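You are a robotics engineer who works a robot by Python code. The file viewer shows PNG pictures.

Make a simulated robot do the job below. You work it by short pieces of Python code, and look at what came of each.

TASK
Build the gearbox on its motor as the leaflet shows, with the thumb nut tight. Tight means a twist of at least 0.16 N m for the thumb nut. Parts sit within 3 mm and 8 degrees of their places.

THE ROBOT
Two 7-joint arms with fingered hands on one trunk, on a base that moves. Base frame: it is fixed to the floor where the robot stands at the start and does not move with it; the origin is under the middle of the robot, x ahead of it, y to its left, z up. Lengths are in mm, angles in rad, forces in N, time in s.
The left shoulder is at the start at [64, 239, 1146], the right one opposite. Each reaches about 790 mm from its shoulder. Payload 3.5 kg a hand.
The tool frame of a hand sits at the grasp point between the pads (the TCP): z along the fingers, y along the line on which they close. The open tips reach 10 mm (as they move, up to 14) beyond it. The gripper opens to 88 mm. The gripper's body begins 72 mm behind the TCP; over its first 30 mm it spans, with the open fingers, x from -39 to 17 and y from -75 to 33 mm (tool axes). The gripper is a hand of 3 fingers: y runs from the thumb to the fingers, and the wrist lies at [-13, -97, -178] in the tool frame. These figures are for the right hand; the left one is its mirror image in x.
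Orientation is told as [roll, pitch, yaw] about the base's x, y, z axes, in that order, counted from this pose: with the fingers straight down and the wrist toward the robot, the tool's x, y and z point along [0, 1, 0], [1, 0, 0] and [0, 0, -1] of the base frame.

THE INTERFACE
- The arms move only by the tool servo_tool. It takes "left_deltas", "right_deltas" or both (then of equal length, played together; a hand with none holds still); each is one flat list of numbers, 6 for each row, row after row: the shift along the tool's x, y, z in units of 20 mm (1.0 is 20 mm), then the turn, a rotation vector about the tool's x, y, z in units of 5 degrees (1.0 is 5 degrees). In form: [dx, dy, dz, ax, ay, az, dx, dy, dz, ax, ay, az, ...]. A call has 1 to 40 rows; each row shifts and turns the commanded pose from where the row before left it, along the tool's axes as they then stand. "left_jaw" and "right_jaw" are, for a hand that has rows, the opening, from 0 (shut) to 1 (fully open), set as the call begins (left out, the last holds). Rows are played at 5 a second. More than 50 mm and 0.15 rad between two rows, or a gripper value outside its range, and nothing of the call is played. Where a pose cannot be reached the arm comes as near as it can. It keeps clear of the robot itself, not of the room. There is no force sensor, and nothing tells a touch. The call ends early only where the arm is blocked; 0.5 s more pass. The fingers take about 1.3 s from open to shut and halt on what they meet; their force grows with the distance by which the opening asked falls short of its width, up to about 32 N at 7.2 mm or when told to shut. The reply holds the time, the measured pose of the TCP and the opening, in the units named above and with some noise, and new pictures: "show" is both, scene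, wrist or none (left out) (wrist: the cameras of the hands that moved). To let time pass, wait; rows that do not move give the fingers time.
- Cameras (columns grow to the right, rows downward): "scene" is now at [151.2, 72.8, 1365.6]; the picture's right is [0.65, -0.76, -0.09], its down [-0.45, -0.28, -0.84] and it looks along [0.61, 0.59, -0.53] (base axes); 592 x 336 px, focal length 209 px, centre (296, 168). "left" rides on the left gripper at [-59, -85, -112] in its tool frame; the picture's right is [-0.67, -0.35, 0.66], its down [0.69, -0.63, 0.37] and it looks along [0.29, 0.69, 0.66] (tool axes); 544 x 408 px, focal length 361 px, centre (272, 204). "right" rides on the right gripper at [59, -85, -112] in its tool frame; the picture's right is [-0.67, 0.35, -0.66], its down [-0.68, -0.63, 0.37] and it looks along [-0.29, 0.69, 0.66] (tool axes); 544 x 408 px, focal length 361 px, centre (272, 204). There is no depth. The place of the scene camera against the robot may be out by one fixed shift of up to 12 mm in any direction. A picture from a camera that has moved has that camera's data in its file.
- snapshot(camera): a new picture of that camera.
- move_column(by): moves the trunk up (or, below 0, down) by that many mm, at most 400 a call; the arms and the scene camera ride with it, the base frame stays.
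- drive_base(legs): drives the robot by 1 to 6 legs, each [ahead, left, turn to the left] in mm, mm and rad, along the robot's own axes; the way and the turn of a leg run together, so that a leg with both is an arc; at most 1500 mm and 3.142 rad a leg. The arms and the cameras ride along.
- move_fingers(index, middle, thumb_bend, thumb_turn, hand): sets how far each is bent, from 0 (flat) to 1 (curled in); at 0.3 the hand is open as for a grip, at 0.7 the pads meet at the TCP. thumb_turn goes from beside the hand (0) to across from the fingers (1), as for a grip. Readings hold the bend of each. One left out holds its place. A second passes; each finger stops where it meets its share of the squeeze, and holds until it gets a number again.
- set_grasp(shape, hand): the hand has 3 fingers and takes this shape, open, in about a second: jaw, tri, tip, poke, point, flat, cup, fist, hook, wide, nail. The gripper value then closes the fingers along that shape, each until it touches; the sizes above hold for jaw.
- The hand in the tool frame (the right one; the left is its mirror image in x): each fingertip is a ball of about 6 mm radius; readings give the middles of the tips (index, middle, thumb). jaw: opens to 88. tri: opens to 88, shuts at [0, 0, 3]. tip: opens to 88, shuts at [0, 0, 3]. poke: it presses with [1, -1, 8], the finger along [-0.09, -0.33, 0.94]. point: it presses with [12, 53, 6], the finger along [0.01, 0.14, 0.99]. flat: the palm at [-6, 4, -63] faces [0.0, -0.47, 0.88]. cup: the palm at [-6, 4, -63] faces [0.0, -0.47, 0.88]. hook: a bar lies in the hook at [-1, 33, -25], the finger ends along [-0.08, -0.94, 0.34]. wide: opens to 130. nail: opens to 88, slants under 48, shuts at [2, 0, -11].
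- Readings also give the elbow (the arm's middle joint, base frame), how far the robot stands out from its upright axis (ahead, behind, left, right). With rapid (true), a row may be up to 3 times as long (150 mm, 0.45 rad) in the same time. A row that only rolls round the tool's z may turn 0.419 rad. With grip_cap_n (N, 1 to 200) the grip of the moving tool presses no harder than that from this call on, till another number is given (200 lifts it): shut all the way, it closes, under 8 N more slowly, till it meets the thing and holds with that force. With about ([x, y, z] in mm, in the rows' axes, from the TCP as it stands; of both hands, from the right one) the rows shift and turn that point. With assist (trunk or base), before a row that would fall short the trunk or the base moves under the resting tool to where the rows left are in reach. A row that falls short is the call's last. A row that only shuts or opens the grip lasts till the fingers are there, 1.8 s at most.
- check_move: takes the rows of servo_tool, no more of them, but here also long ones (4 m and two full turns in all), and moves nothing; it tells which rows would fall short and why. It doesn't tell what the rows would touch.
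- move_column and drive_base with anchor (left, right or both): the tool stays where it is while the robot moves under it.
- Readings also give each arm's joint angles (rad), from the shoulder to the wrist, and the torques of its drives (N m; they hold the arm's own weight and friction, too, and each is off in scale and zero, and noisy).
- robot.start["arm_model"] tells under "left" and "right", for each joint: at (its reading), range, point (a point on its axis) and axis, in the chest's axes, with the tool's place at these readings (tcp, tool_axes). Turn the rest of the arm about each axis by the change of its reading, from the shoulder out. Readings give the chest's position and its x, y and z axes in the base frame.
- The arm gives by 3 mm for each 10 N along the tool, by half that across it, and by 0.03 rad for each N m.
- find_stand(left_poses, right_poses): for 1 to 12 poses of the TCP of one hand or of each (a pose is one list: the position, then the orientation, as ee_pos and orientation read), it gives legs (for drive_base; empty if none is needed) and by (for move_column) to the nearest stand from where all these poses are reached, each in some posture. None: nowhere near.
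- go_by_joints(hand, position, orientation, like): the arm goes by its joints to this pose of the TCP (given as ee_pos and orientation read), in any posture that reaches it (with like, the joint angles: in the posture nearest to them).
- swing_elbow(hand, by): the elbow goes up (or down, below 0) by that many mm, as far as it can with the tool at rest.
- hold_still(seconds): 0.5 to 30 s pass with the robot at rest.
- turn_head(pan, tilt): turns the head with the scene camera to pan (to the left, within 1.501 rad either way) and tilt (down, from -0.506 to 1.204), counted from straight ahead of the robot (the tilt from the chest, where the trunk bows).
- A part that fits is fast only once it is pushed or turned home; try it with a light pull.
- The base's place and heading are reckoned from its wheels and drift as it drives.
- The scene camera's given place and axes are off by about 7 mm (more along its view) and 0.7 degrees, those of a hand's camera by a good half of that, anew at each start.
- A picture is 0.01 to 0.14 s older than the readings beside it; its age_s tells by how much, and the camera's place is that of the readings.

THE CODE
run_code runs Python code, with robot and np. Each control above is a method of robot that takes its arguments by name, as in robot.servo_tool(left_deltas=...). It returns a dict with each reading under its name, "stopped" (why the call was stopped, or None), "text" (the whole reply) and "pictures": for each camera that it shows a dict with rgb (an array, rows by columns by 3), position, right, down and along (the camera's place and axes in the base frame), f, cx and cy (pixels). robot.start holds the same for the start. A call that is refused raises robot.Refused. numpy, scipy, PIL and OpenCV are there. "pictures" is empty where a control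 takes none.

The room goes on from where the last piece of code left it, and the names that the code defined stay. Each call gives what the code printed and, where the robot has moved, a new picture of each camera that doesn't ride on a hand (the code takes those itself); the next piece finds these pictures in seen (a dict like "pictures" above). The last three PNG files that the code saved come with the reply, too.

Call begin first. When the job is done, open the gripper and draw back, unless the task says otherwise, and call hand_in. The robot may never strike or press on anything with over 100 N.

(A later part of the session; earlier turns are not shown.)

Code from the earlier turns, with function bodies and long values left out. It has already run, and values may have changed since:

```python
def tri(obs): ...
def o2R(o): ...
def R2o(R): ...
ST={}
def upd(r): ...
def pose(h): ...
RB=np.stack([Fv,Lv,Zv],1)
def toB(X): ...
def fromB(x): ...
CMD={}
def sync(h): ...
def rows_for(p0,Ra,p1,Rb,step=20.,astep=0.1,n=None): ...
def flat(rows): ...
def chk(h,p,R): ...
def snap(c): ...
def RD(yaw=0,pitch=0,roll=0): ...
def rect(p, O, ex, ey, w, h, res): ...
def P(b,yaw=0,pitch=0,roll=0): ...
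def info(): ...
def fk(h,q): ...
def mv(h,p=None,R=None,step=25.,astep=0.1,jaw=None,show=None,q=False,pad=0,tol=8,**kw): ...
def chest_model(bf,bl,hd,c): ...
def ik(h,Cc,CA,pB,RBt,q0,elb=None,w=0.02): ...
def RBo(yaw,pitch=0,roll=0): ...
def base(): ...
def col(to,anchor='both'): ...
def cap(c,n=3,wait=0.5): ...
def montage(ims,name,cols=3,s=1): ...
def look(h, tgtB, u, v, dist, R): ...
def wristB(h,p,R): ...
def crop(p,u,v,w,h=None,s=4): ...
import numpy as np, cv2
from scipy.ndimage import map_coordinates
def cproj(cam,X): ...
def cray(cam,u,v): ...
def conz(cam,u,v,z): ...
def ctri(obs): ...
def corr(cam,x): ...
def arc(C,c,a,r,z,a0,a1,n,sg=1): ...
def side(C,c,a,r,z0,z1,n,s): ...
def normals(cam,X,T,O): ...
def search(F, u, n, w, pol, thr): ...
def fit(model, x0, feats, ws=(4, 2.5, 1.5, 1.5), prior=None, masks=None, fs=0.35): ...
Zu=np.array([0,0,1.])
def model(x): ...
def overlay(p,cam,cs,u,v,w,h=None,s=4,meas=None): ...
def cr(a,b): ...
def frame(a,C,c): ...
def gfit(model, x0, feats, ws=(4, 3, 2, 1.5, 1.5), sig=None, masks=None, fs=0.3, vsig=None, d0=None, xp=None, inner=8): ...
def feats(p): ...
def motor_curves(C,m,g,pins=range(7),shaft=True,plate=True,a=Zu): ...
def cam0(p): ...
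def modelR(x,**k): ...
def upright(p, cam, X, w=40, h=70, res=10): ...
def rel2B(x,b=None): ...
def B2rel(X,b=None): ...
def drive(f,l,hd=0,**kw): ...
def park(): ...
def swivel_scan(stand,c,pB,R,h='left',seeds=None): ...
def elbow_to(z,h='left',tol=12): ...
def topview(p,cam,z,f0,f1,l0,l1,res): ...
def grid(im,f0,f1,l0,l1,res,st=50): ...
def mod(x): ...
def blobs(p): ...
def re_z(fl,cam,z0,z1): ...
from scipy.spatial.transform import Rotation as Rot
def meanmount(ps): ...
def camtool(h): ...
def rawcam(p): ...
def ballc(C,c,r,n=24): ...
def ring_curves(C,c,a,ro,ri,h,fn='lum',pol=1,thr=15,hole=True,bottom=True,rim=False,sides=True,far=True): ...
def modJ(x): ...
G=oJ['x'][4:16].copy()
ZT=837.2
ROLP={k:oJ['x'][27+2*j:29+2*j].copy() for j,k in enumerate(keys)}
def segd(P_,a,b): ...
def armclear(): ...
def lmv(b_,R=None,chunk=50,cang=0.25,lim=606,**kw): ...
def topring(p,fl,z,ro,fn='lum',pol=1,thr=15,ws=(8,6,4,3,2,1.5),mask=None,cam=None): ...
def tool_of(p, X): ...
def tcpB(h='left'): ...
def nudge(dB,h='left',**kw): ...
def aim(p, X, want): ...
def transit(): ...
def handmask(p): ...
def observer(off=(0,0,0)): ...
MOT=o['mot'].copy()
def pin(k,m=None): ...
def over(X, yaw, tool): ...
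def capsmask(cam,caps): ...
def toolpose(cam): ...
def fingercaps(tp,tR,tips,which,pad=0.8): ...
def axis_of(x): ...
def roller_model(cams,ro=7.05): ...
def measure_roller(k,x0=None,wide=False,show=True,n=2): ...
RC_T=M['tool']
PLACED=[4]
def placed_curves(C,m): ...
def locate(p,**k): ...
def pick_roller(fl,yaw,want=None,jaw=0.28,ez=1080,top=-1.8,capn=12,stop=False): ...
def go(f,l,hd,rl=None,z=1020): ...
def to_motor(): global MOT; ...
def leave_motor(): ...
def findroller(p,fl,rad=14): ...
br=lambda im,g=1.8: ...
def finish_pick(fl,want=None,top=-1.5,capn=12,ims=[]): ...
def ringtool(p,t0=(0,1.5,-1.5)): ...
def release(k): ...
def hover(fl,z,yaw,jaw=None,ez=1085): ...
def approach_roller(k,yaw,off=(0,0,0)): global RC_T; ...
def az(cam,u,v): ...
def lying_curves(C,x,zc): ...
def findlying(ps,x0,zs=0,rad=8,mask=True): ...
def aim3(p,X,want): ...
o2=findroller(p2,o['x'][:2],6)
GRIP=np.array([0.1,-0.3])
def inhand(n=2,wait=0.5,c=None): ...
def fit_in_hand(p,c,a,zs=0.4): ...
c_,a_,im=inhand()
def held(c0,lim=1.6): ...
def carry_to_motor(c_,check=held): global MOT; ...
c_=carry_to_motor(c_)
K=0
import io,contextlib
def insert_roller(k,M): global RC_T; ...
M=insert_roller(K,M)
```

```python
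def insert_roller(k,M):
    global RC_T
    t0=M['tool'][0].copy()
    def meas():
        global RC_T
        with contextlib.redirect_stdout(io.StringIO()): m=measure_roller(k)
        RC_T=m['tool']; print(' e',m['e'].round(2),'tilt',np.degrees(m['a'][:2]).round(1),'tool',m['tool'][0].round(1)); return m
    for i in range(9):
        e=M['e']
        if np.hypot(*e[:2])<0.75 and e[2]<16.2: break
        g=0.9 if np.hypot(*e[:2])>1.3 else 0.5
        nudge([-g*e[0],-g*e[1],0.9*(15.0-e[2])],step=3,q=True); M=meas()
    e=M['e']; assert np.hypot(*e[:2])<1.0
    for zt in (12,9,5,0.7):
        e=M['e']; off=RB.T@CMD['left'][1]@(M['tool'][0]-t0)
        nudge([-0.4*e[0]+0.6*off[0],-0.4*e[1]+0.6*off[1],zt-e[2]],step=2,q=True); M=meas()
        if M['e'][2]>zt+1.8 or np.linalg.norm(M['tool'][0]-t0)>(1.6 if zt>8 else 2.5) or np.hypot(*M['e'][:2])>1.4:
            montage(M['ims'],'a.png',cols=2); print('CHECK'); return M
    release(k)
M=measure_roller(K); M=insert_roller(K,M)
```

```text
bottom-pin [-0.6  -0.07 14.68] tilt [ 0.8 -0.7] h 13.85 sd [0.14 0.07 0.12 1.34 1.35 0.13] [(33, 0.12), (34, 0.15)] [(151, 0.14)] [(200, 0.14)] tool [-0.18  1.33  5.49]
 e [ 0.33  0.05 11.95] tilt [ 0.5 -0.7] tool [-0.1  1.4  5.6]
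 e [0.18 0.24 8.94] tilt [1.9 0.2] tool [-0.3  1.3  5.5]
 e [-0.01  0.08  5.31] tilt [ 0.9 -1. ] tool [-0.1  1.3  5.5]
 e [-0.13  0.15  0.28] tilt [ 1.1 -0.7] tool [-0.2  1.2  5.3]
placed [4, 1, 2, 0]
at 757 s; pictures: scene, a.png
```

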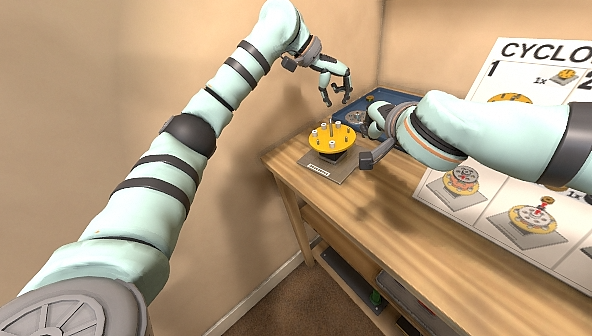

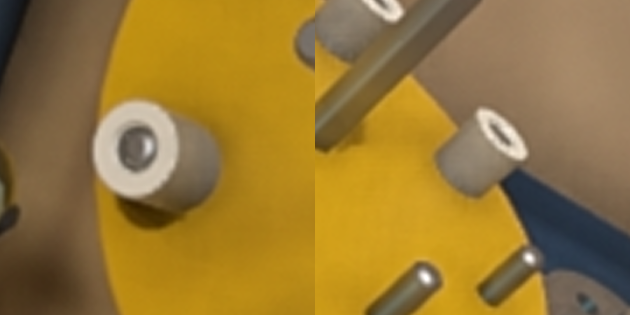

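```python
leave_motor(); go(592,112,-8)
hover((1300,385),895,-30,jaw=0.3,ez=1085); p=cap('left'); box=(1260,1390,300,400,5)
oD=findroller(p,(1320,352),12); oC=findroller(p,oD['x'][:2]+[-27,-4.6],6); print(oD['x'],oD['cc'],oC['x'],oC['cc'])
montage([p['rgb'],grid(topview(p,cam0(p),ZT,*box),*box,st=10)],'a.png',cols=2)
```

```text
base [590.702 114.159  -0.147] []
elbow [ 954.  538. 1086.] q [1.583, 1.391, -1.021, 1.3, 2.075, -1.319, 0.278]
left B [1299.7  383.4  891.9] err [-0.3 -1.6 -3.1] rot [0.  0.1 0.3] w 26.5 elb [ 952.  546. 1057.]
elbow [ 950.  541. 1083.] q [1.616, 1.422, -1.306, 1.365, 2.059, -1.019, 0.188]
clear 141 [1.616, 1.422, -1.306, 1.365, 2.059, -1.019, 0.188]
[1321.497  348.806    7.087] 0.8622168 [1294.598  344.614    7.082] 0.8388617
at 776 s; pictures: scene, a.png
```

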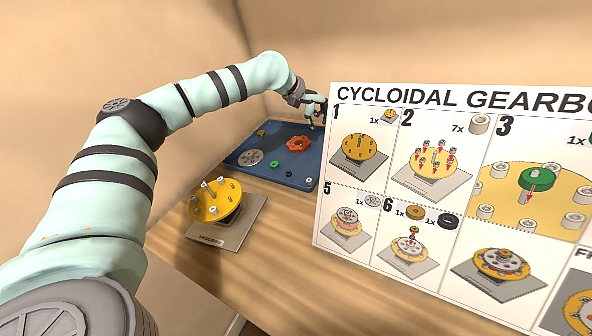

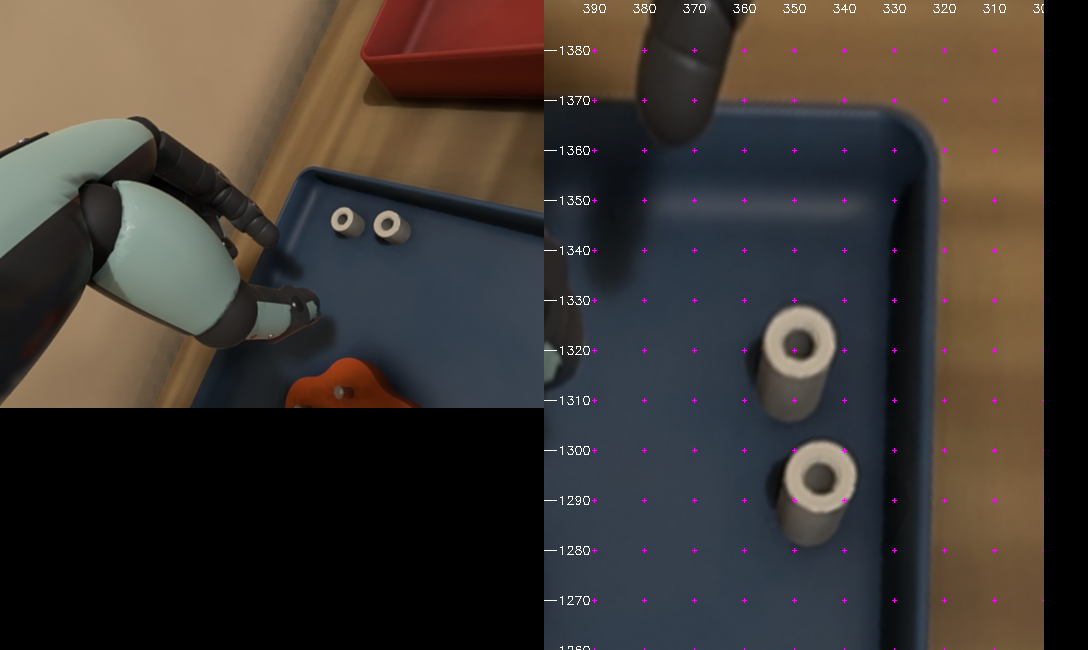

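```python
lmv(np.r_[oD['x'][:2]+[-5,5],895],RD(-38),q=True)
pick_roller(oD['x'][:2],-38,ez=1085,jaw=0.29,top=-1.5,capn=5)
c_,a_,im=inhand(); ROLP['C']=oC['x'][:2].copy()
```

```text
left B [1322.5  347.4  869.3] err [ 0.8 -1.1  1.3] rot [ 0.1 -0.1 -0.2] w 26.5 elb [ 980.  512. 1064.]
elbow [ 980.  510. 1078.] q [1.702, 1.286, -1.463, 1.213, 2.22, -0.955, -0.072]
clear 131 [1.702, 1.286, -1.463, 1.213, 2.22, -0.955, -0.072]
[1321.88  348.72    7.04] [(62, 0.12)] [-1.5 -1.  17.5]
[1321.99  348.57    7.04] [(58, 0.12)] [ 0.6 -0.1 12.6]
down [1321.95  348.84    7.05] [-0.9 -0.4 -1.6] [[-0.5, 19.0, 3.2], [6.1, -2.8, -40.1], [0.3, -19.8, 2.2]]
down [1321.25  348.99    7.07] [ 1.   0.2 -2.3] [[-0.5, 19.0, 3.2], [6.1, -2.8, -40.1], [0.3, -19.8, 2.2]]
down [1322.    348.32    7.06] [-0.3 -0.1 -1.3] [[-0.5, 19.0, 3.2], [6.1, -2.8, -40.1], [0.3, -19.8, 2.2]]
[[-1.0, 10.4, 4.1], [6.6, -3.4, -46.9], [0.0, -11.0, 1.9]]
left B [1321.9  347.4  856.8] err [-0.3  0.6  1.1] rot [-0.1  0.1  0.1] w 9.1 elb [ 983.  509. 1073.]
[[-1.0, 10.4, 4.1], [6.6, -3.4, -46.9], [0.0, -11.0, 1.9]]
in hand [-0.8 -0.7  5.2] [-0.003  0.023 -1.   ] [(35, 0.09)] [-1.0, 10.4, 4.1] [0.0, -11.0, 1.9]
at 791 s; pictures: scene, a.png
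```

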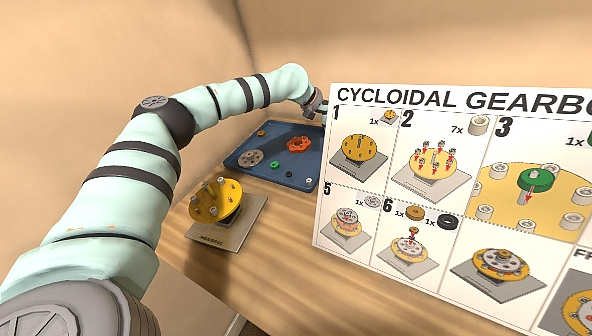

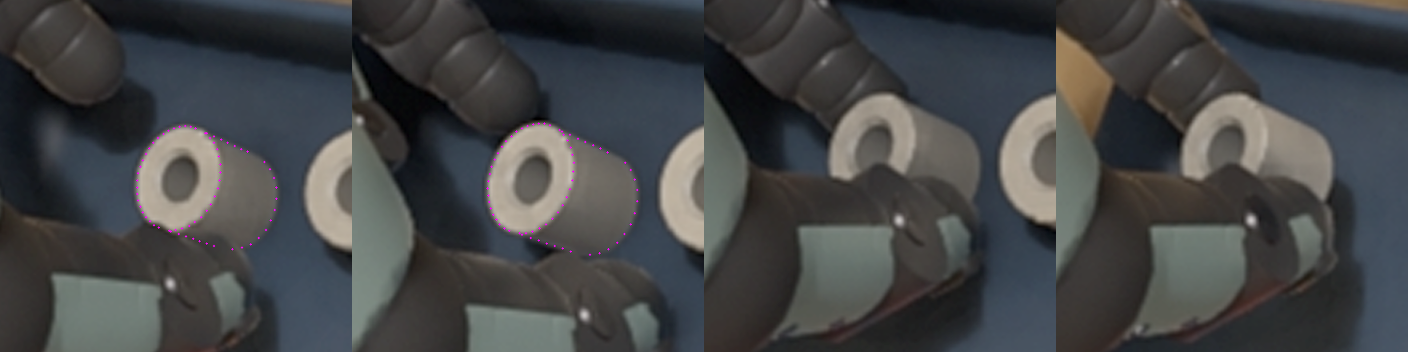

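```python
def carry_to_motor(c_,check=held,z=885):
    global MOT
    b=tcpB(); lmv(np.r_[b[:2],max(b[2],z-10)],step=10,q=True)
    if base()[0]>515:
        lmv((1220,440,z),RD(0),step=12,astep=0.06,q=True); elbow_to(1105,tol=20); c_=check(c_)
        drive(505,60,0,anchor='left'); c_=check(c_)
    lmv((1145,470,z+15),RD(0),step=12,astep=0.06,q=True); lmv((1110,480,z+90),step=12,q=True)
    drive(458,38,15,anchor='left'); c_=check(c_)
    lmv((MOT[0]-30,MOT[1]+20,1000),RD(-10),step=12,astep=0.06,q=True); elbow_to(1065,tol=25)
    p=cap('left',2); o=locate(p); print('motor',o['mot'],o['q']); assert o['q'][0][0]>120 and o['q'][0][1]<0.25
    MOT=o['mot'].copy(); return check(c_)
c_=carry_to_motor(c_)
RB_T=np.r_[c_[:2],12]; K=3; M=approach_roller(K,-56)
```

```text
in hand [-0.8 -0.7  5.2] [-0.001  0.031 -1.   ] [(35, 0.08)] [-1.0, 10.4, 4.1] [0.0, -11.0, 1.9]
base [505.462  60.643  -0.004] []
in hand [-1.4 -0.8  5.3] [ 0.007  0.041 -0.999] [(31, 0.1)] [-0.6, 8.9, 2.5] [-2.0, -12.3, 2.4]
base [457.375  36.532   0.273] []
in hand [-0.9 -1.   5.3] [-0.005  0.019 -1.   ] [(34, 0.09)] [-0.8, 9.7, 4.9] [-0.2, -12.3, 2.8]
elbow [ 583.  585. 1069.] q [1.346, 1.452, -0.593, 1.625, 2.066, -1.56, 0.546]
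motor [972.674 495.103 895.425  20.9  ] [(222, 0.19)]
in hand [-0.9 -0.9  5.3] [ 0.     0.025 -1.   ] [(35, 0.13)] [-0.8, 9.7, 4.9] [-0.2, -12.3, 2.8]
right B [975.9 380.8 944.5] err [-1.8  0.7  1.1] rot [ 0.  -0.4  0. ] w 0.0 elb [ 912.  -55. 1086.]
left B [931.6 498.4 931.6] err [ 1.7 -0.2 -0.8] rot [-0.1 -0.1 -0.1] w 9.3 elb [ 609.  578. 1018.]
bottom-pin [ 0.59  1.07 24.08] tilt [ 1.5 -4.4] h 13.79 sd [0.07 0.07 0.07 1.03 1.37 0.11] [(34, 0.19), (41, 0.12)] [(148, 0.22)] [(193, 0.17)] tool [-0.16  0.45  5.96]
bottom-pin [ 1.06  0.17 24.21] tilt [ 1.5 -4.6] h 13.79 sd [0.06 0.07 0.07 1.02 1.35 0.11] [(34, 0.18), (43, 0.1)] [(146, 0.2)] [(195, 0.16)] tool [-0.18  0.42  5.95]
at 827 s; pictures: scene, a.png
```

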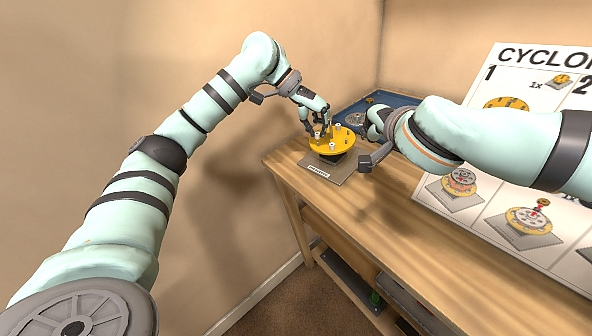

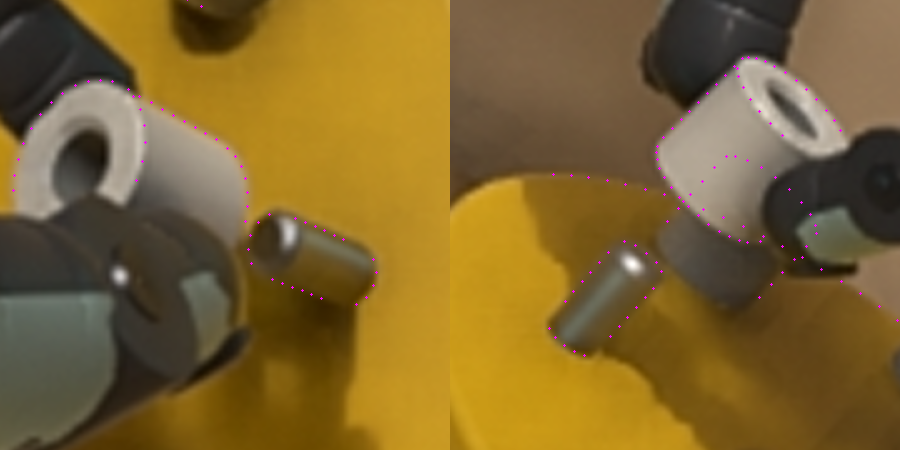

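```python
def plumb(M,gain=0.9,center=None):
    a=M['a']; rv=np.cross(a,Zu)*gain; Rw=Rot.from_rotvec(fromB(rv)).as_matrix(); p0,Ra=CMD['left']
    c=p0+Ra@(M['tool'][0] if center is None else center); mv('left',c+Rw@(p0-c),Rw@Ra,astep=0.04,q=True)
plumb(M); M=measure_roller(K); M=insert_roller(K,M)
```

```text
bottom-pin [ 0.74  0.48 23.63] tilt [ 0.4 -0.5] h 13.78 sd [0.07 0.07 0.07 1.01 1.25 0.11] [(34, 0.17), (42, 0.11)] [(144, 0.18)] [(192, 0.15)] tool [-0.25  0.3   5.8 ]
 e [-0.19 -0.29 15.  ] tilt [ 0.6 -0.5] tool [-0.2  0.2  6. ]
 e [-0.3   0.25 11.7 ] tilt [-0.6  1.3] tool [-0.3 -0.3  6.4]
 e [-0.09  0.01  9.19] tilt [-0.1  2.1] tool [-0.4 -0.1  6.5]
 e [-0.15 -0.15  6.26] tilt [-1.9  1. ] tool [-0.2  0.8  6.3]
 e [-0.1   0.12 -0.05] tilt [-0.5 -0.8] tool [-0.5  0.6  6.5]
placed [4, 1, 2, 0, 3]
at 839 s; pictures: scene, a.png
```

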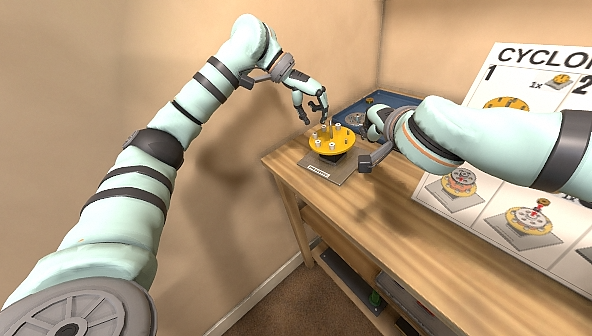

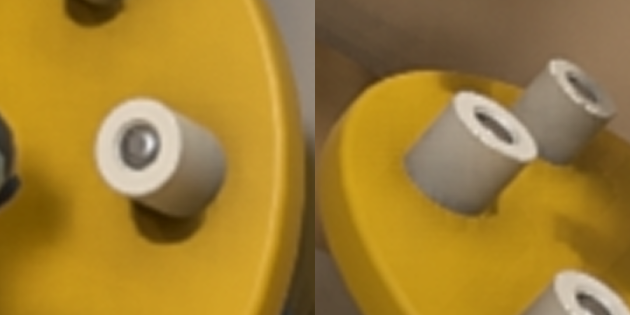

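```python
leave_motor(); go(575,112,-8)
hover((1290,360),895,-20,jaw=0.29,ez=1085); p=cap('left',2); o=findroller(p,ROLP['C'],14); print(o['x'],o['cc']); assert o['cc']>0.7
pick_roller(o['x'][:2],-18,ez=1085,jaw=0.29,top=-1.5,capn=5)
c_,a_,im=inhand()
```

```text
base [573.704 110.222  -0.15 ] []
elbow [ 947.  525. 1082.] q [1.55, 1.34, -0.962, 1.375, 1.873, -1.354, 0.604]
left B [1290.3  357.7  892.9] err [ 0.3 -2.3 -2.1] rot [-0.  -0.1 -0.1] w 25.4 elb [ 944.  531. 1053.]
elbow [ 944.  534. 1084.] q [1.583, 1.374, -1.246, 1.431, 1.815, -1.052, 0.562]
clear 134 [1.583, 1.374, -1.246, 1.431, 1.815, -1.052, 0.562]
[1293.243  346.503    7.063] 0.8647531
left B [1292.6  347.   868.8] err [-0.9  0.6  0.8] rot [-0.1  0.1  0.2] w 25.4 elb [ 949.  527. 1072.]
clear 122 [1.555, 1.337, -1.269, 1.442, 1.721, -1.012, 0.658]
[1293.45  346.42    7.05] [(54, 0.11)] [-0.6 -0.5 16.3]
[1293.22  347.63    7.09] [(52, 0.16)] [ 0.7  0.1 13.7]
down [1292.92  346.89    7.1 ] [-0.7 -0.9 -2.6] [[-0.7, 18.9, 3.2], [7.0, -2.0, -38.8], [0.3, -18.9, 3.2]]
down [1292.99  346.69    7.11] [ 0.5  0.2 -1.7] [[-0.7, 18.9, 3.2], [7.0, -2.0, -38.8], [0.3, -18.9, 3.2]]
[[-0.3, 12.5, 3.6], [7.0, -3.0, -45.4], [0.0, -10.8, 3.8]]
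left B [1293.6  347.2  854.3] err [-0.3  2.7 -0.6] rot [ 0.  -0.1  0.3] w 9.0 elb [ 952.  528. 1068.]
[[-0.3, 12.5, 3.6], [7.0, -3.0, -45.4], [0.0, -10.8, 3.8]]
in hand [0.5 1.2 5.3] [-0.007  0.008 -1.   ] [(33, 0.07)] [-0.3, 12.5, 3.6] [0.0, -10.8, 3.8]
at 871 s; pictures: scene, a.png
```

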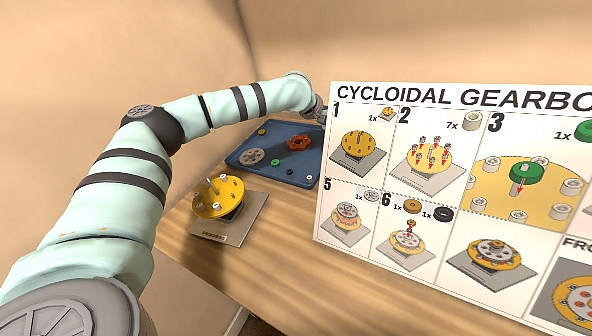

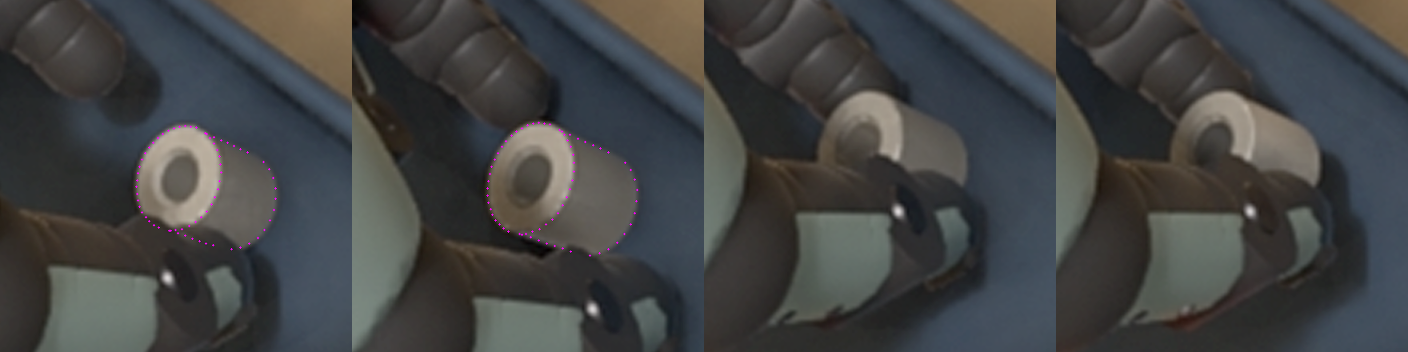

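```python
c_=carry_to_motor(c_)
RB_T=np.r_[c_[:2],12]; K=6; M=approach_roller(K,10,off=(10,-20,0))
```

```text
in hand [0.8 1.2 5.2] [ 0.025  0.061 -0.998] [(32, 0.17)] [-0.3, 12.5, 3.6] [-0.5, -11.1, 3.3]
base [507.371  59.419   0.001] []
in hand [0.4 1.3 5.2] [ 0.003  0.011 -1.   ] [(32, 0.15)] [-1.3, 12.1, 2.9] [-0.2, -9.4, 3.1]
base [462.758  35.744   0.269] []
in hand [1.  0.8 5.2] [ 0.003  0.036 -0.999] [(33, 0.08)] [-0.1, 11.7, 2.8] [-0.3, -11.1, 2.4]
elbow [ 585.  588. 1066.] q [1.3, 1.447, -0.555, 1.651, 2.054, -1.569, 0.56]
motor [972.136 495.954 894.544  20.897] [(225, 0.2)]
in hand [0.7 1.  5.1] [-0.01   0.029 -1.   ] [(33, 0.15)] [0.7, 12.1, 2.6] [0.2, -10.1, 3.5]
right B [987.4 362.  943.1] err [0.2 1.1 0.6] rot [-0.  -0.1 -0.2] w 0.0 elb [ 927.  -73. 1089.]
left B [1008.2  473.3  934.3] err [-1.   0.6  2.8] rot [-0.  -0.1 -0. ] w 8.7 elb [ 644.  566. 1042.]
bottom-pin [-0.51  0.13 24.92] tilt [ 0.1 -1.2] h 13.79 sd [0.19 0.16 0.18 2.62 1.69 0.14] [(25, 0.19), (29, 0.2)] [(77, 0.09)] [(171, 0.18)] tool [1.04 1.6  6.  ]
bottom-pin [-0.54  0.1  24.94] tilt [ 0.3 -1.4] h 13.8 sd [0.19 0.16 0.18 2.48 1.58 0.14] [(25, 0.23), (30, 0.18)] [(78, 0.11)] [(167, 0.19)] tool [1.02 1.6  5.99]
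at 907 s; pictures: scene, a.png
```

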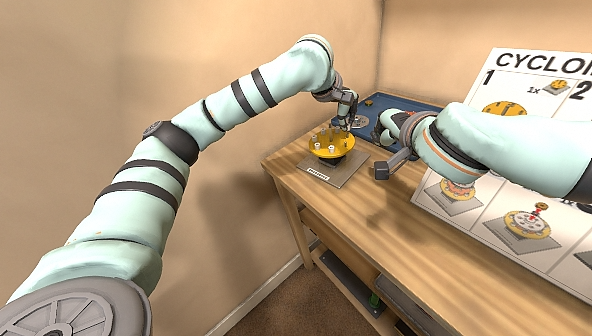

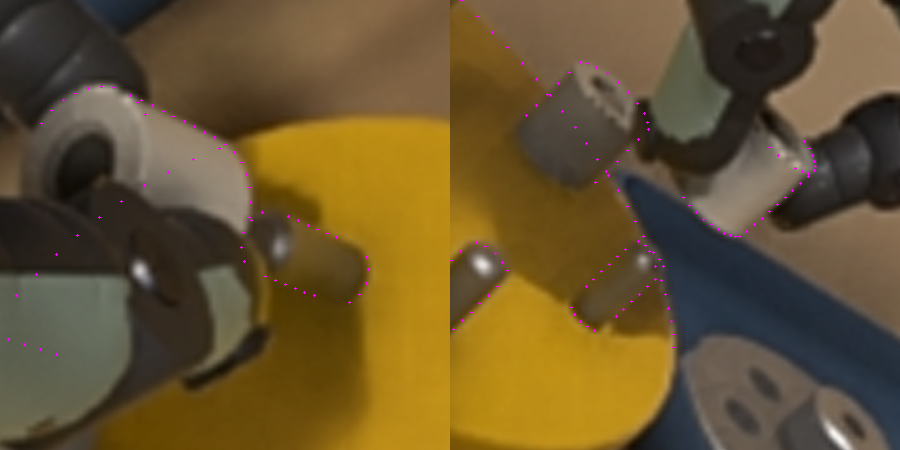

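```python
M=insert_roller(K,M)
```

```text
e [-0.58 -0.53 16.58] tilt [ 0.1 -2. ] tool [0.8 1.2 5.6]
 e [ 0.55 -0.62 14.57] tilt [-0.3 -2.4] tool [0.7 1.2 5.5]
 e [-0.39  0.22 14.85] tilt [-0.3 -2.2] tool [0.7 1.1 5.4]
 e [-0.3   0.39 12.8 ] tilt [ 0.6 -1.9] tool [0.8 1.3 5.6]
 e [-0.29  0.34  8.22] tilt [-0.7 -2.2] tool [0.9 1.7 5.8]
 e [-0.28 -0.01  5.4 ] tilt [ 0.8 -2. ] tool [1.  1.6 5.8]
 e [0.08 0.65 0.26] tilt [ 0.3 -2.3] tool [0.9 1.4 5.5]
placed [4, 1, 2, 0, 3, 6]
at 920 s; pictures: scene, a.png
```

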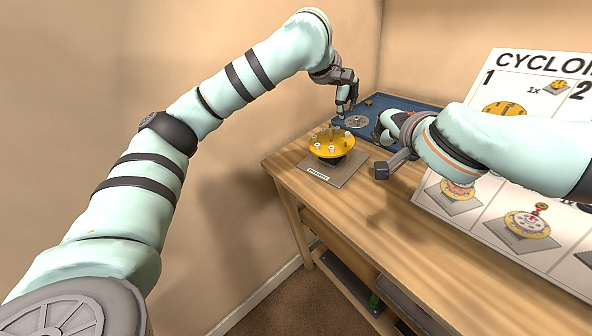

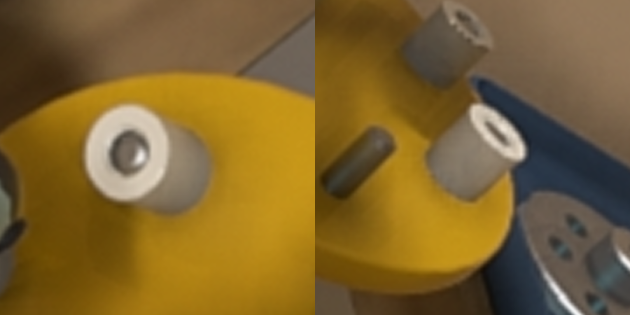

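```python
leave_motor(); lmv((1080,450,1000),RD(-10),q=True); drive(480,48,0,anchor='left')
hover((1135,385),900,-27,jaw=0.26,ez=1095); p=cap('left',2); o=findroller(p,(1130,350),14); print(o['x'],o['cc'],ST['left_fingertips'])
box=(1085,1175,300,400,5)
montage([p['rgb'],grid(topview(p,cam0(p),ZT,*box),*box,st=10)],'a.png',cols=2)
```

```text
base [478.998  57.068  -0.004] []
elbow [ 780.  519. 1095.] q [1.593, 1.37, -1.075, 1.372, 2.082, -1.264, 0.26]
left B [1134.6  387.1  899.4] err [-0.4  2.1 -0.6] rot [0.1 0.2 0.2] w 21.6 elb [ 777.  527. 1067.]
elbow [ 777.  525. 1087.] q [1.66, 1.41, -1.333, 1.431, 2.075, -1.025, 0.178]
clear 140 [1.66, 1.41, -1.333, 1.431, 2.075, -1.025, 0.178]
[1135.975  350.311    7.102] 0.8345564 [[-0.2, 18.0, 4.2], [8.3, -2.4, -40.0], [-0.1, -17.8, 3.7]]
at 938 s; pictures: scene, a.png
```

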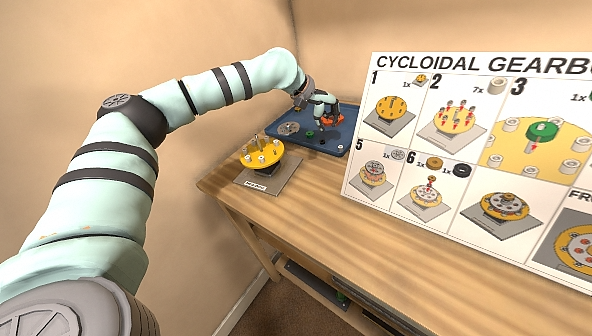

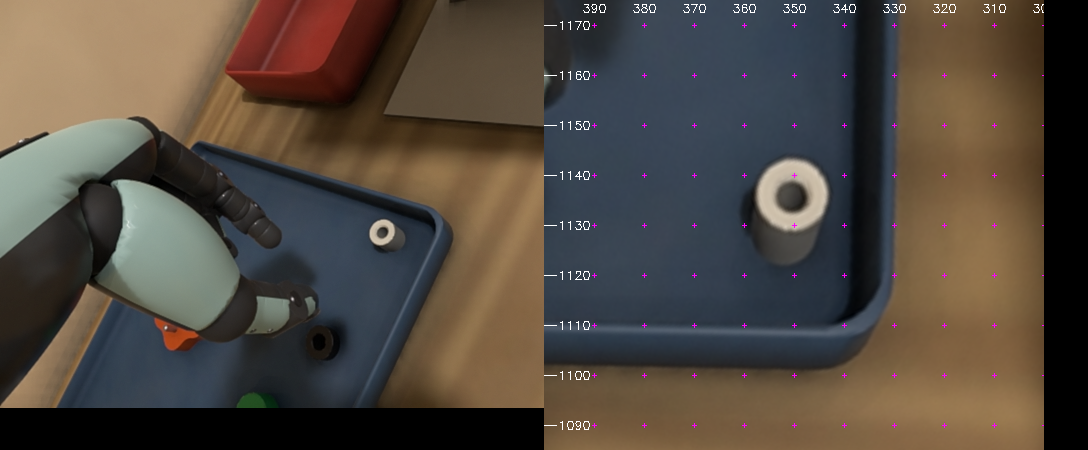

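```python
print('leaflet foot',conz(cam0(p),385,113,821),conz(cam0(p),540,124,821))
lmv(np.r_[o['x'][:2]+[0,8],895],RD(-27),q=True)
pick_roller(o['x'][:2],-27,ez=1090,jaw=0.245,top=-1.3,capn=5)
c_,a_,im=inhand()
```

```text
leaflet foot [1179.858  272.535  821.   ] [1092.413  272.479  821.   ]
left B [1138.7  348.2  867.7] err [ 2.5 -1.9 -0.3] rot [0.1 0.3 0.2] w 20.9 elb [ 790.  514. 1080.]
clear 124 [1.634, 1.346, -1.356, 1.485, 1.937, -0.944, 0.293]
[1134.97  349.82    7.04] [(51, 0.14)] [ 0.1  0.5 17.3]
[1136.32  350.15    7.08] [(47, 0.15)] [ 0.8  0.3 13. ]
down [1134.52  350.26    7.06] [-0.6 -1.4 -1.9] [[-0.1, 16.9, 3.7], [8.3, -2.4, -40.0], [-0.1, -17.8, 3.7]]
down [1135.98  348.91    7.1 ] [ 1.  -0.2 -1. ] [[-0.1, 16.9, 3.7], [7.9, -3.3, -39.4], [-0.1, -17.8, 3.7]]
down [1134.57  349.61    7.04] [-0.8 -0.8 -1.6] [[-0.5, 16.3, 4.7], [7.9, -3.3, -39.4], [-0.1, -17.8, 3.7]]
[[-0.9, 9.2, 3.9], [8.4, -2.9, -44.8], [0.6, -12.0, 4.2]]
left B [1134.3  350.8  855.9] err [-0.1 -1.4  0.8] rot [0.2 0.3 0.2] w 7.5 elb [ 790.  515. 1077.]
[[-0.9, 9.2, 3.9], [8.4, -2.9, -44.8], [-1.1, -12.0, 3.3]]
in hand [-2.6 -1.2  5.1] [ 0.011  0.029 -1.   ] [(38, 0.12)] [-0.9, 9.2, 3.9] [-0.7, -12.0, 1.6]
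at 953 s; pictures: scene, a.png
```

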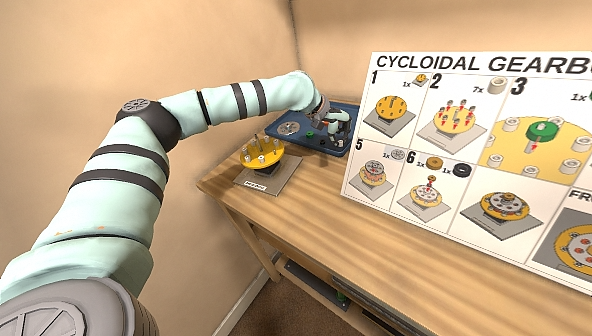

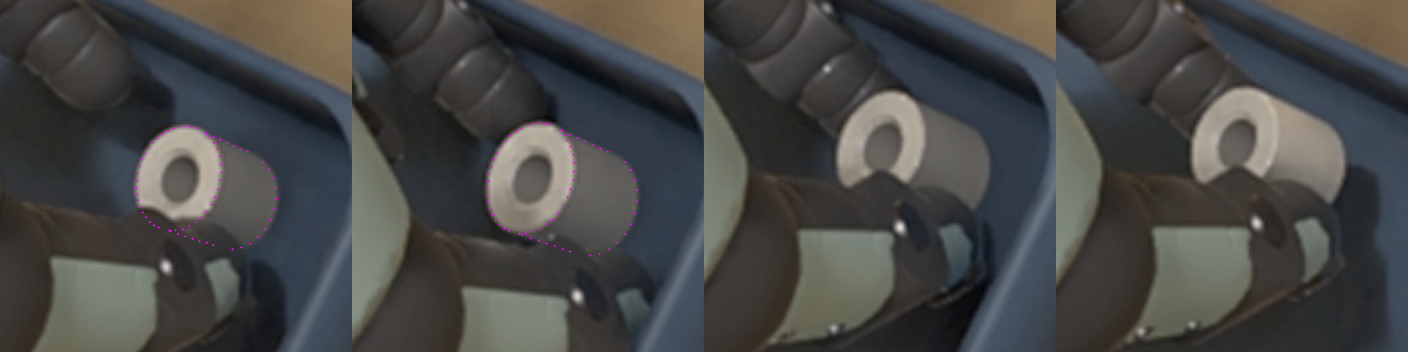

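```python
def finish_pick(fl,want=None,top=-1.5,capn=5,ims=[]):
    want=GRIP if want is None else want; f0=np.array(fl)
    for i in range(8):
        p0=cap('left',2); o=findroller(p0,fl,5); fl=o['x'][:2]; d,t=aim(p0,np.r_[fl,ZT],want); print('down',o['x'].round(2),t.round(1))
        if np.linalg.norm(fl-f0)>2.8: montage([o['im']],'a.png'); raise RuntimeError('roller moved')
        if abs(t[0]-want[0])<0.45 and abs(t[1]-want[1])<1.5 and abs(t[2]-top)<1.1: break
        if i<7: nudge((0.8 if np.linalg.norm(d)>1.5 else 0.45)*d+[0,0,-0.5*(t[2]-top)],step=2,q=True)
    mv('left',jaw=0.0,grip_cap_n=capn,pad=2,q=True); p1=cap('left',2)
    nudge([0,0,20],step=6,q=True); p2=cap('left',2,wait=1.5)
    montage([br(i,1.3) for i in ims+[o['im'],crop(p2,280,270,110,110,4)]],'a.png',cols=4,s=0.7)
z0=tcpB()[2]-20
mv('left',fromB([1185,385,z0+18]),step=10,q=True); mv('left',fromB([1185,385,z0+0.2]),step=3,q=True)
mv('left',jaw=0.2,pad=2,q=True); mv('left',jaw=0.32,pad=3,q=True); p1=cap('left',2)
o=findroller(p1,(1184,383),6); print(o['x'],o['cc']); assert o['cc']>0.6
finish_pick(o['x'][:2]); c_,a_,im=inhand()
```

```text
[1185.234  381.304    7.079] 0.901001
down [1185.22  381.31    7.07] [-1.7 -1.4 -1.3]
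down [1184.69  381.41    7.11] [ 0.2 -0.2 -0.6]
in hand [-1.7 -2.   5.2] [-0.008  0.027 -1.   ] [(38, 0.11)] [-1.0, 9.4, 4.2] [0.1, -12.8, 2.4]
at 971 s; pictures: scene, a.png
```

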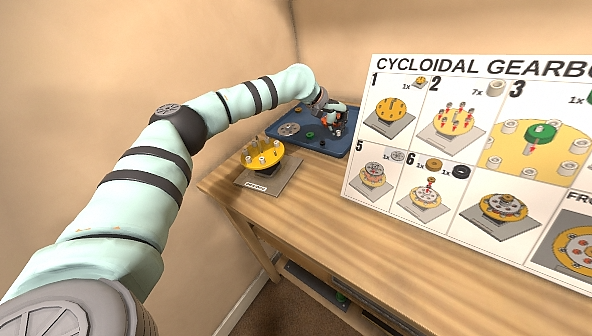

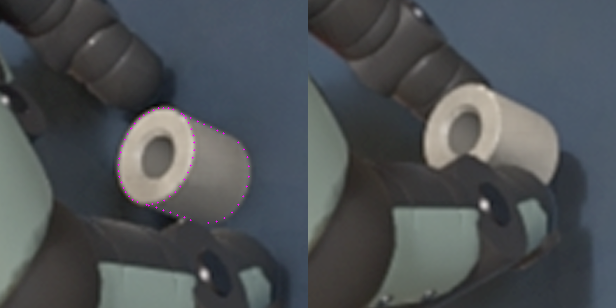

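```python
def regrip(c_,want):
    tp=tcpB(); nudge([0,0,-19.8],step=3,q=True)
    mv('left',jaw=0.2,pad=2,q=True); mv('left',jaw=0.32,pad=3,q=True); p1=cap('left',2)
    o=findroller(p1,tp[:2],6); assert o['cc']>0.6
    finish_pick(o['x'][:2],want); return inhand()[0]
want=np.array([0.55,0.2])
for i in range(3):
    c_=regrip(c_,want)
    if abs(c_[0])<1.1: break
    want[0]-=0.25*c_[0]
```

```text
down [1181.33  381.71    7.05] [-1.7 -2.3 -2.1]
down [1181.38  381.93    7.09] [ 0.  -0.3 -1.4]
down [1181.81  381.58    7.1 ] [ 0.6  0.8 -0.9]
in hand [0.3 0.2 5.2] [ 0.     0.009 -1.   ] [(34, 0.11)] [0.0, 10.4, 3.2] [0.4, -11.2, 1.9]
at 984 s; pictures: scene, a.png
```

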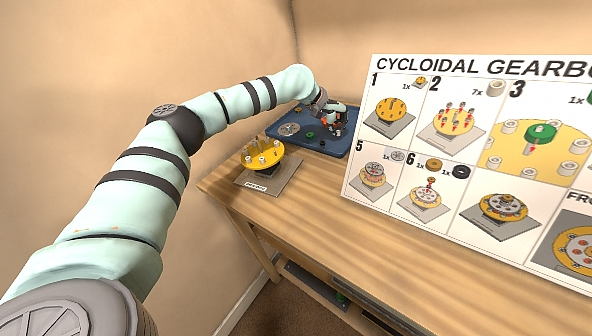

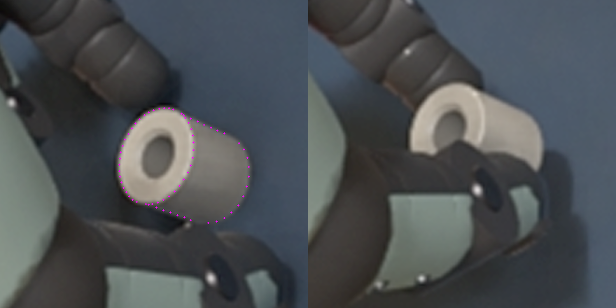

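```python
c_=carry_to_motor(c_)
RB_T=np.r_[c_[:2],12]; K=5; M=approach_roller(K,-6,off=(5,-25,0))
if np.linalg.norm(M['a'][:2])>0.05: plumb(M); M=measure_roller(K)
M=insert_roller(K,M)
```

```text
base [457.589  33.834   0.27 ] []
in hand [0.2 0.2 5.1] [ 0.008  0.023 -1.   ] [(34, 0.11)] [0.0, 10.4, 3.2] [0.4, -11.2, 1.9]
elbow [ 577.  579. 1070.] q [1.347, 1.475, -0.593, 1.628, 2.087, -1.559, 0.536]
motor [973.032 495.572 894.794  20.893] [(224, 0.23)]
in hand [0.4 0.3 5.1] [-0.005  0.034 -0.999] [(36, 0.13)] [0.0, 10.4, 3.2] [0.4, -11.2, 1.9]
right B [982.5 357.9 942.8] err [-0.5  2.4  0. ] rot [-0.2  0.1  0.2] w 0.0 elb [ 926.  -79. 1087.]
left B [979.  451.4 932. ] err [ 0.2 -0.1  0.2] rot [-0.1 -0.2 -0.3] w 9.9 elb [ 622.  570. 1040.]
bottom-pin [ 1.55  0.32 24.57] tilt [ 0.7 -0.3] h 13.86 sd [0.13 0.09 0.11 1.43 1.02 0.11] [(34, 0.15), (44, 0.14)] [(99, 0.21)] [(143, 0.18)] tool [0.29 0.6  5.59]
bottom-pin [ 1.51  0.32 24.58] tilt [ 0.9 -0.3] h 13.86 sd [0.13 0.09 0.11 1.42 1.03 0.11] [(34, 0.15), (44, 0.18)] [(101, 0.22)] [(145, 0.18)] tool [0.29 0.6  5.61]
 e [ 0.73 -0.43 15.6 ] tilt [ 0.7 -0.2] tool [0.4 0.8 5.8]
 e [-0.26  0.03 15.42] tilt [ 0.6 -0.2] tool [0.4 0.7 5.7]
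 e [ 0.28 -0.5  11.9 ] tilt [ 1.2 -0.5] tool [0.4 0.8 5.8]
 e [0.17 0.11 8.73] tilt [1.6 1.3] tool [0.6 0.7 5.8]
 e [-0.3  -0.31  5.46] tilt [1.3 3.2] tool [0.2 0.7 5.5]
 e [0.06 0.25 0.87] tilt [ 0.1 -0.6] tool [-0.1  0.7  5.6]
placed [4, 1, 2, 0, 3, 6, 5]
at 1024 s; pictures: scene, a.png
```

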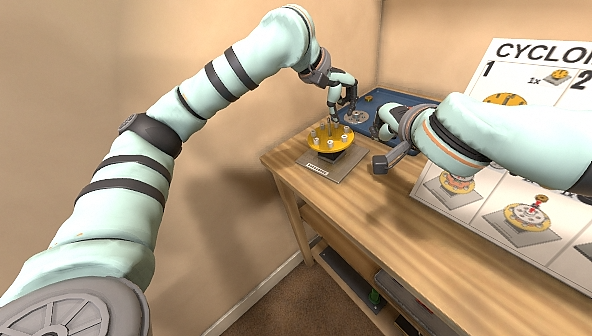

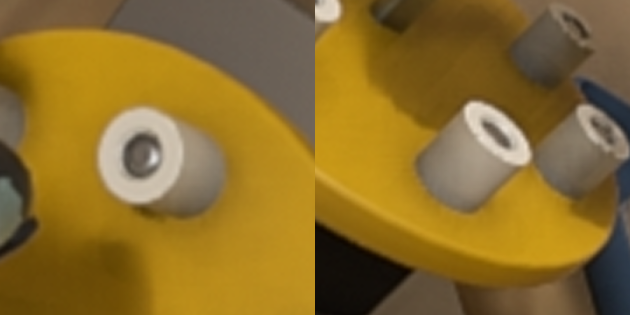

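```python
MV=[cap('right',wait=0)]
mv('right',fromB(MOT[:3]+[0,-105,42]),RD(60,-27),step=10,q=True); lmv((MOT[0]-45,MOT[1]+45,1005),RD(0),q=True); MV+=[cap('right'),cap('left',wait=0)]
park()
for b_,y,pi in [((-20,45,105),-30,0),((-70,10,100),30,0),((-10,0,130),0,20),((-70,40,85),0,-20),((-45,-35,105),75,0)]:
    lmv(MOT[:3]+b_,RD(y,pi),q=True); MV.append(cap('left'))
def full_curves(C,m,g,h):
    # h: roller r, roller h, shaft r, shoulder z, tip r, tip z, flat angle, flat dist, ring radius
    c=np.array(m[:3]); cs=motor_curves(C,m,g,pins=[],shaft=False)
    for k in range(7):
        t=np.radians(m[3]+k*360/7); pc=c+h[8]*np.array([np.cos(t),np.sin(t),0])
        cs+=[(arc(C,pc,Zu,h[0],h[1],100,260,10),'B',1,15),(arc(C,pc,Zu,h[0],0,-60,60,7),'B',1,15)]+[(side(C,pc,Zu,h[0],2,12,5,s),'B',1,15) for s in(1,-1)]
    fa=np.radians(h[6]); nf=np.array([np.cos(fa),np.sin(fa),0]); tf=np.array([-nf[1],nf[0],0]); half=np.sqrt(max(h[2]**2-h[7]**2,.1))
    for s in (1,-1):
        X,T_,O=side(C,c,Zu,h[2],16,h[3]-2,12,s); r_=X[0]-c; r_[2]=0
        if r_@nf>h[7]: X=X-r_+nf*h[7]+tf*half*np.sign(r_@tf)
        cs.append(((X,T_,O),'Rc',-1,25))
    cs+=[(side(C,c,Zu,h[4],h[3]+2,h[5]-2,5,s),'rgb',0,25) for s in(1,-1)]+[(arc(C,c,Zu,h[4]-.4,h[5],125,235,5),'rgb',0,25)]
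    return cs
H0=np.array([7.05,13.8,4.1,42,3.0,53,-82,3.1,44.18])
md=lambda x:[(cam0(p),full_curves(cam0(p)[0],x[:4],G,x[4:])) for p in MV]
oF=gfit(md,np.r_[MOT,H0],[feats(p) for p in MV],ws=(4,3,2,1.5,1.5),sig=np.r_[2,2,1,.5,.3,.5,.3,0,.3,1,10,.3,.3],vsig=(1.0,0.001)); print(oF['x'],oF['sd'],oF['q'])
ims=[]
for p,(c,cs),d in zip(MV,md(oF['x']),oF['D']): ims.append(upright(p,corr(c,d),oF['x'][:3]+[0,0,27],22,62,8))
montage(ims,'a.png',cols=8)
i=5; c=corr(md(oF['x'])[i][0],oF['D'][i]); u,v=cproj(c,MOT[:3]); montage([overlay(MV[i],c,md(oF['x'])[i][1],u,v,200,200,3.5)],'b.png')
```

```text
q2 [0.581, 1.96, -0.265, 1.974, 1.751, -0.564, 0.525]
q2 [0.735, 1.759, -0.216, 2.056, 1.518, -1.049, 1.082]
[972.08  495.288 894.953  21.02    6.923  14.249   3.819  42.      2.8    53.118 -84.671   3.004  44.047] [0.356 0.357 0.345 0.034 0.017 0.054 0.052 0.    0.054 0.127 4.001 0.167 0.025] [(209, 0.3), (257, 0.29), (296, 0.19), (288, 0.19), (291, 0.18), (285, 0.25), (278, 0.19), (242, 0.19)]
at 1058 s; pictures: scene, a.png, b.png
```

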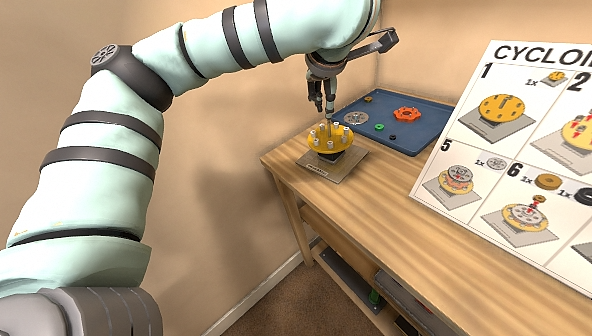

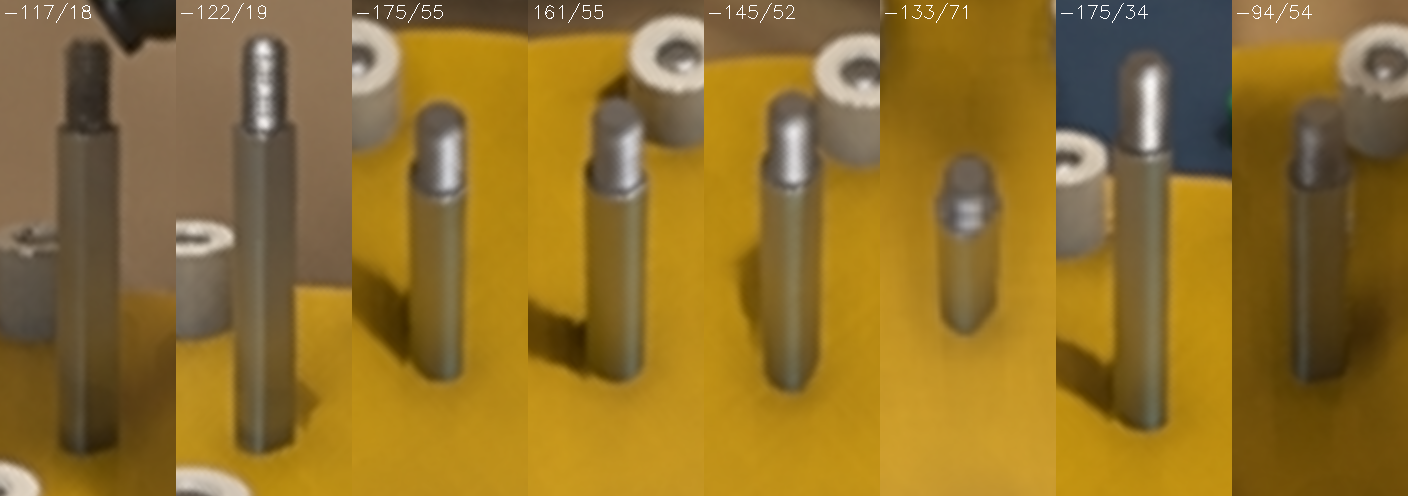

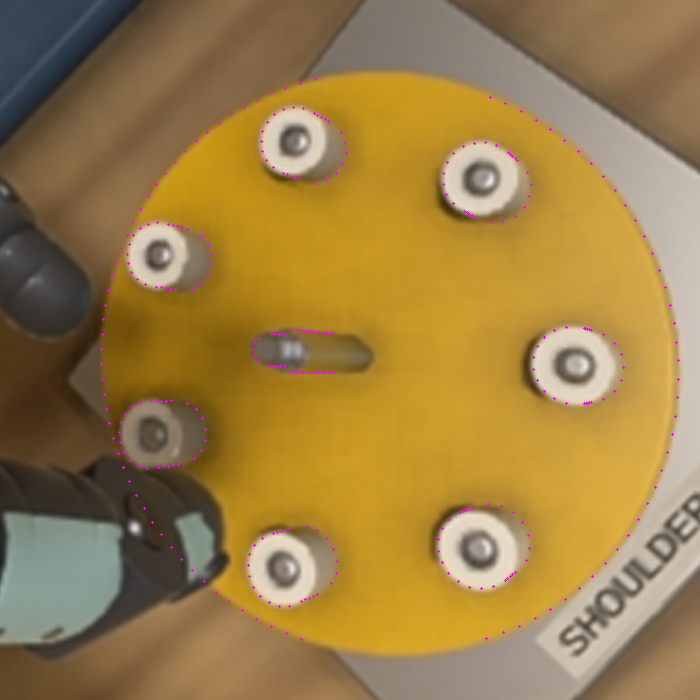

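```python
HM=oF['x'][4:].copy(); MOT=oF['x'][:4].copy()
def placed_curves(C,m):
    cs=[]
    for k in PLACED:
        t=np.radians(m[3]+k*360/7); c=m[:3]+HM[8]*np.array([np.cos(t),np.sin(t),0]); cs+=[(arc(C,c,Zu,HM[0],HM[1],100,260,10),'B',1,15)]+[(side(C,c,Zu,HM[0],2,12,5,s),'B',1,15) for s in(1,-1)]
    return cs
lmv((1060,480,1010),RD(10),q=True); drive(488,55,0,anchor='left')
lmv((1140,480,960),RD(0),q=True,jaw=0.5); elbow_to(1095)
CV=[]
for b_,y,pi in [((1165,500,900),0,0),((1185,490,895),0,25),((1130,490,880),10,0),((1160,450,890),60,10)]:
    lmv(b_,RD(y,pi),q=True); CV.append(cap('left')); print(armclear())
box=(1135,1195,440,500,6.5)
montage([grid(topview(p,cam0(p),835,*box),*box,st=10) for p in CV],'a.png',cols=4)
```

```text
base [487.287  53.186  -0.004] []
elbow [ 763.  540. 1087.] q [1.506, 1.471, -0.986, 1.361, 1.854, -1.323, 0.677]
128.12220507362608
left B [1181.7  489.6  898.1] err [-3.3 -0.4  3.1] rot [-0.2 -3.5  0.1] w 43.7 elb [ 890.  388. 1076.]
!! ['t: 1074.7', 'left hand out of reach, approached as far as the arm can: row 3 (row 3: the arm is stretched; short by 4.0 mm and 0.07 rad)', "left joints allow a turn about the tool's z of: [0.0, 0.0]"]
Traceback (most recent call last):
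  File "code115", line 12, in <module>
    lmv(b_,RD(y,pi),q=True); CV.append(cap('left')); print(armclear())
    ~~~^^^^^^^^^^^^^^^^^^^^
  File "code52", line 17, in lmv
    r=mv('left',p0+(p1-p0)*i/n,Ra@Rot.from_rotvec(rv*i/n).as_matrix(),q=q or i<n,**kw)
  File "code19", line 21, in mv
    raise RuntimeError('move fell short')
RuntimeError: move fell short
at 1075 s; pictures: scene
```

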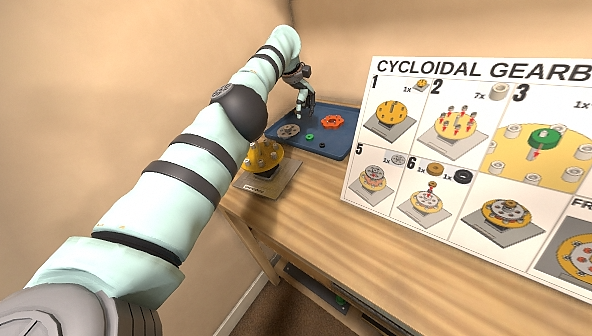

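```python
CV.append(cap('left'))
lmv((1150,490,895),RD(5),q=True); elbow_to(1095)
for b_,y,pi in [((1130,490,880),10,0),((1150,440,890),50,0)]:
    lmv(b_,RD(y,pi),q=True); CV.append(cap('left')); print(armclear())
box=(1135,1195,445,505,6.5)
montage([grid(topview(p,cam0(p),835,*box),*box,st=10) for p in CV],'a.png',cols=4)
```

```text
elbow [ 762.  541. 1089.] q [1.55, 1.478, -1.272, 1.388, 1.752, -1.063, 0.74]
119.42461123330429
152.6362268093171
at 1083 s; pictures: scene, a.png
```

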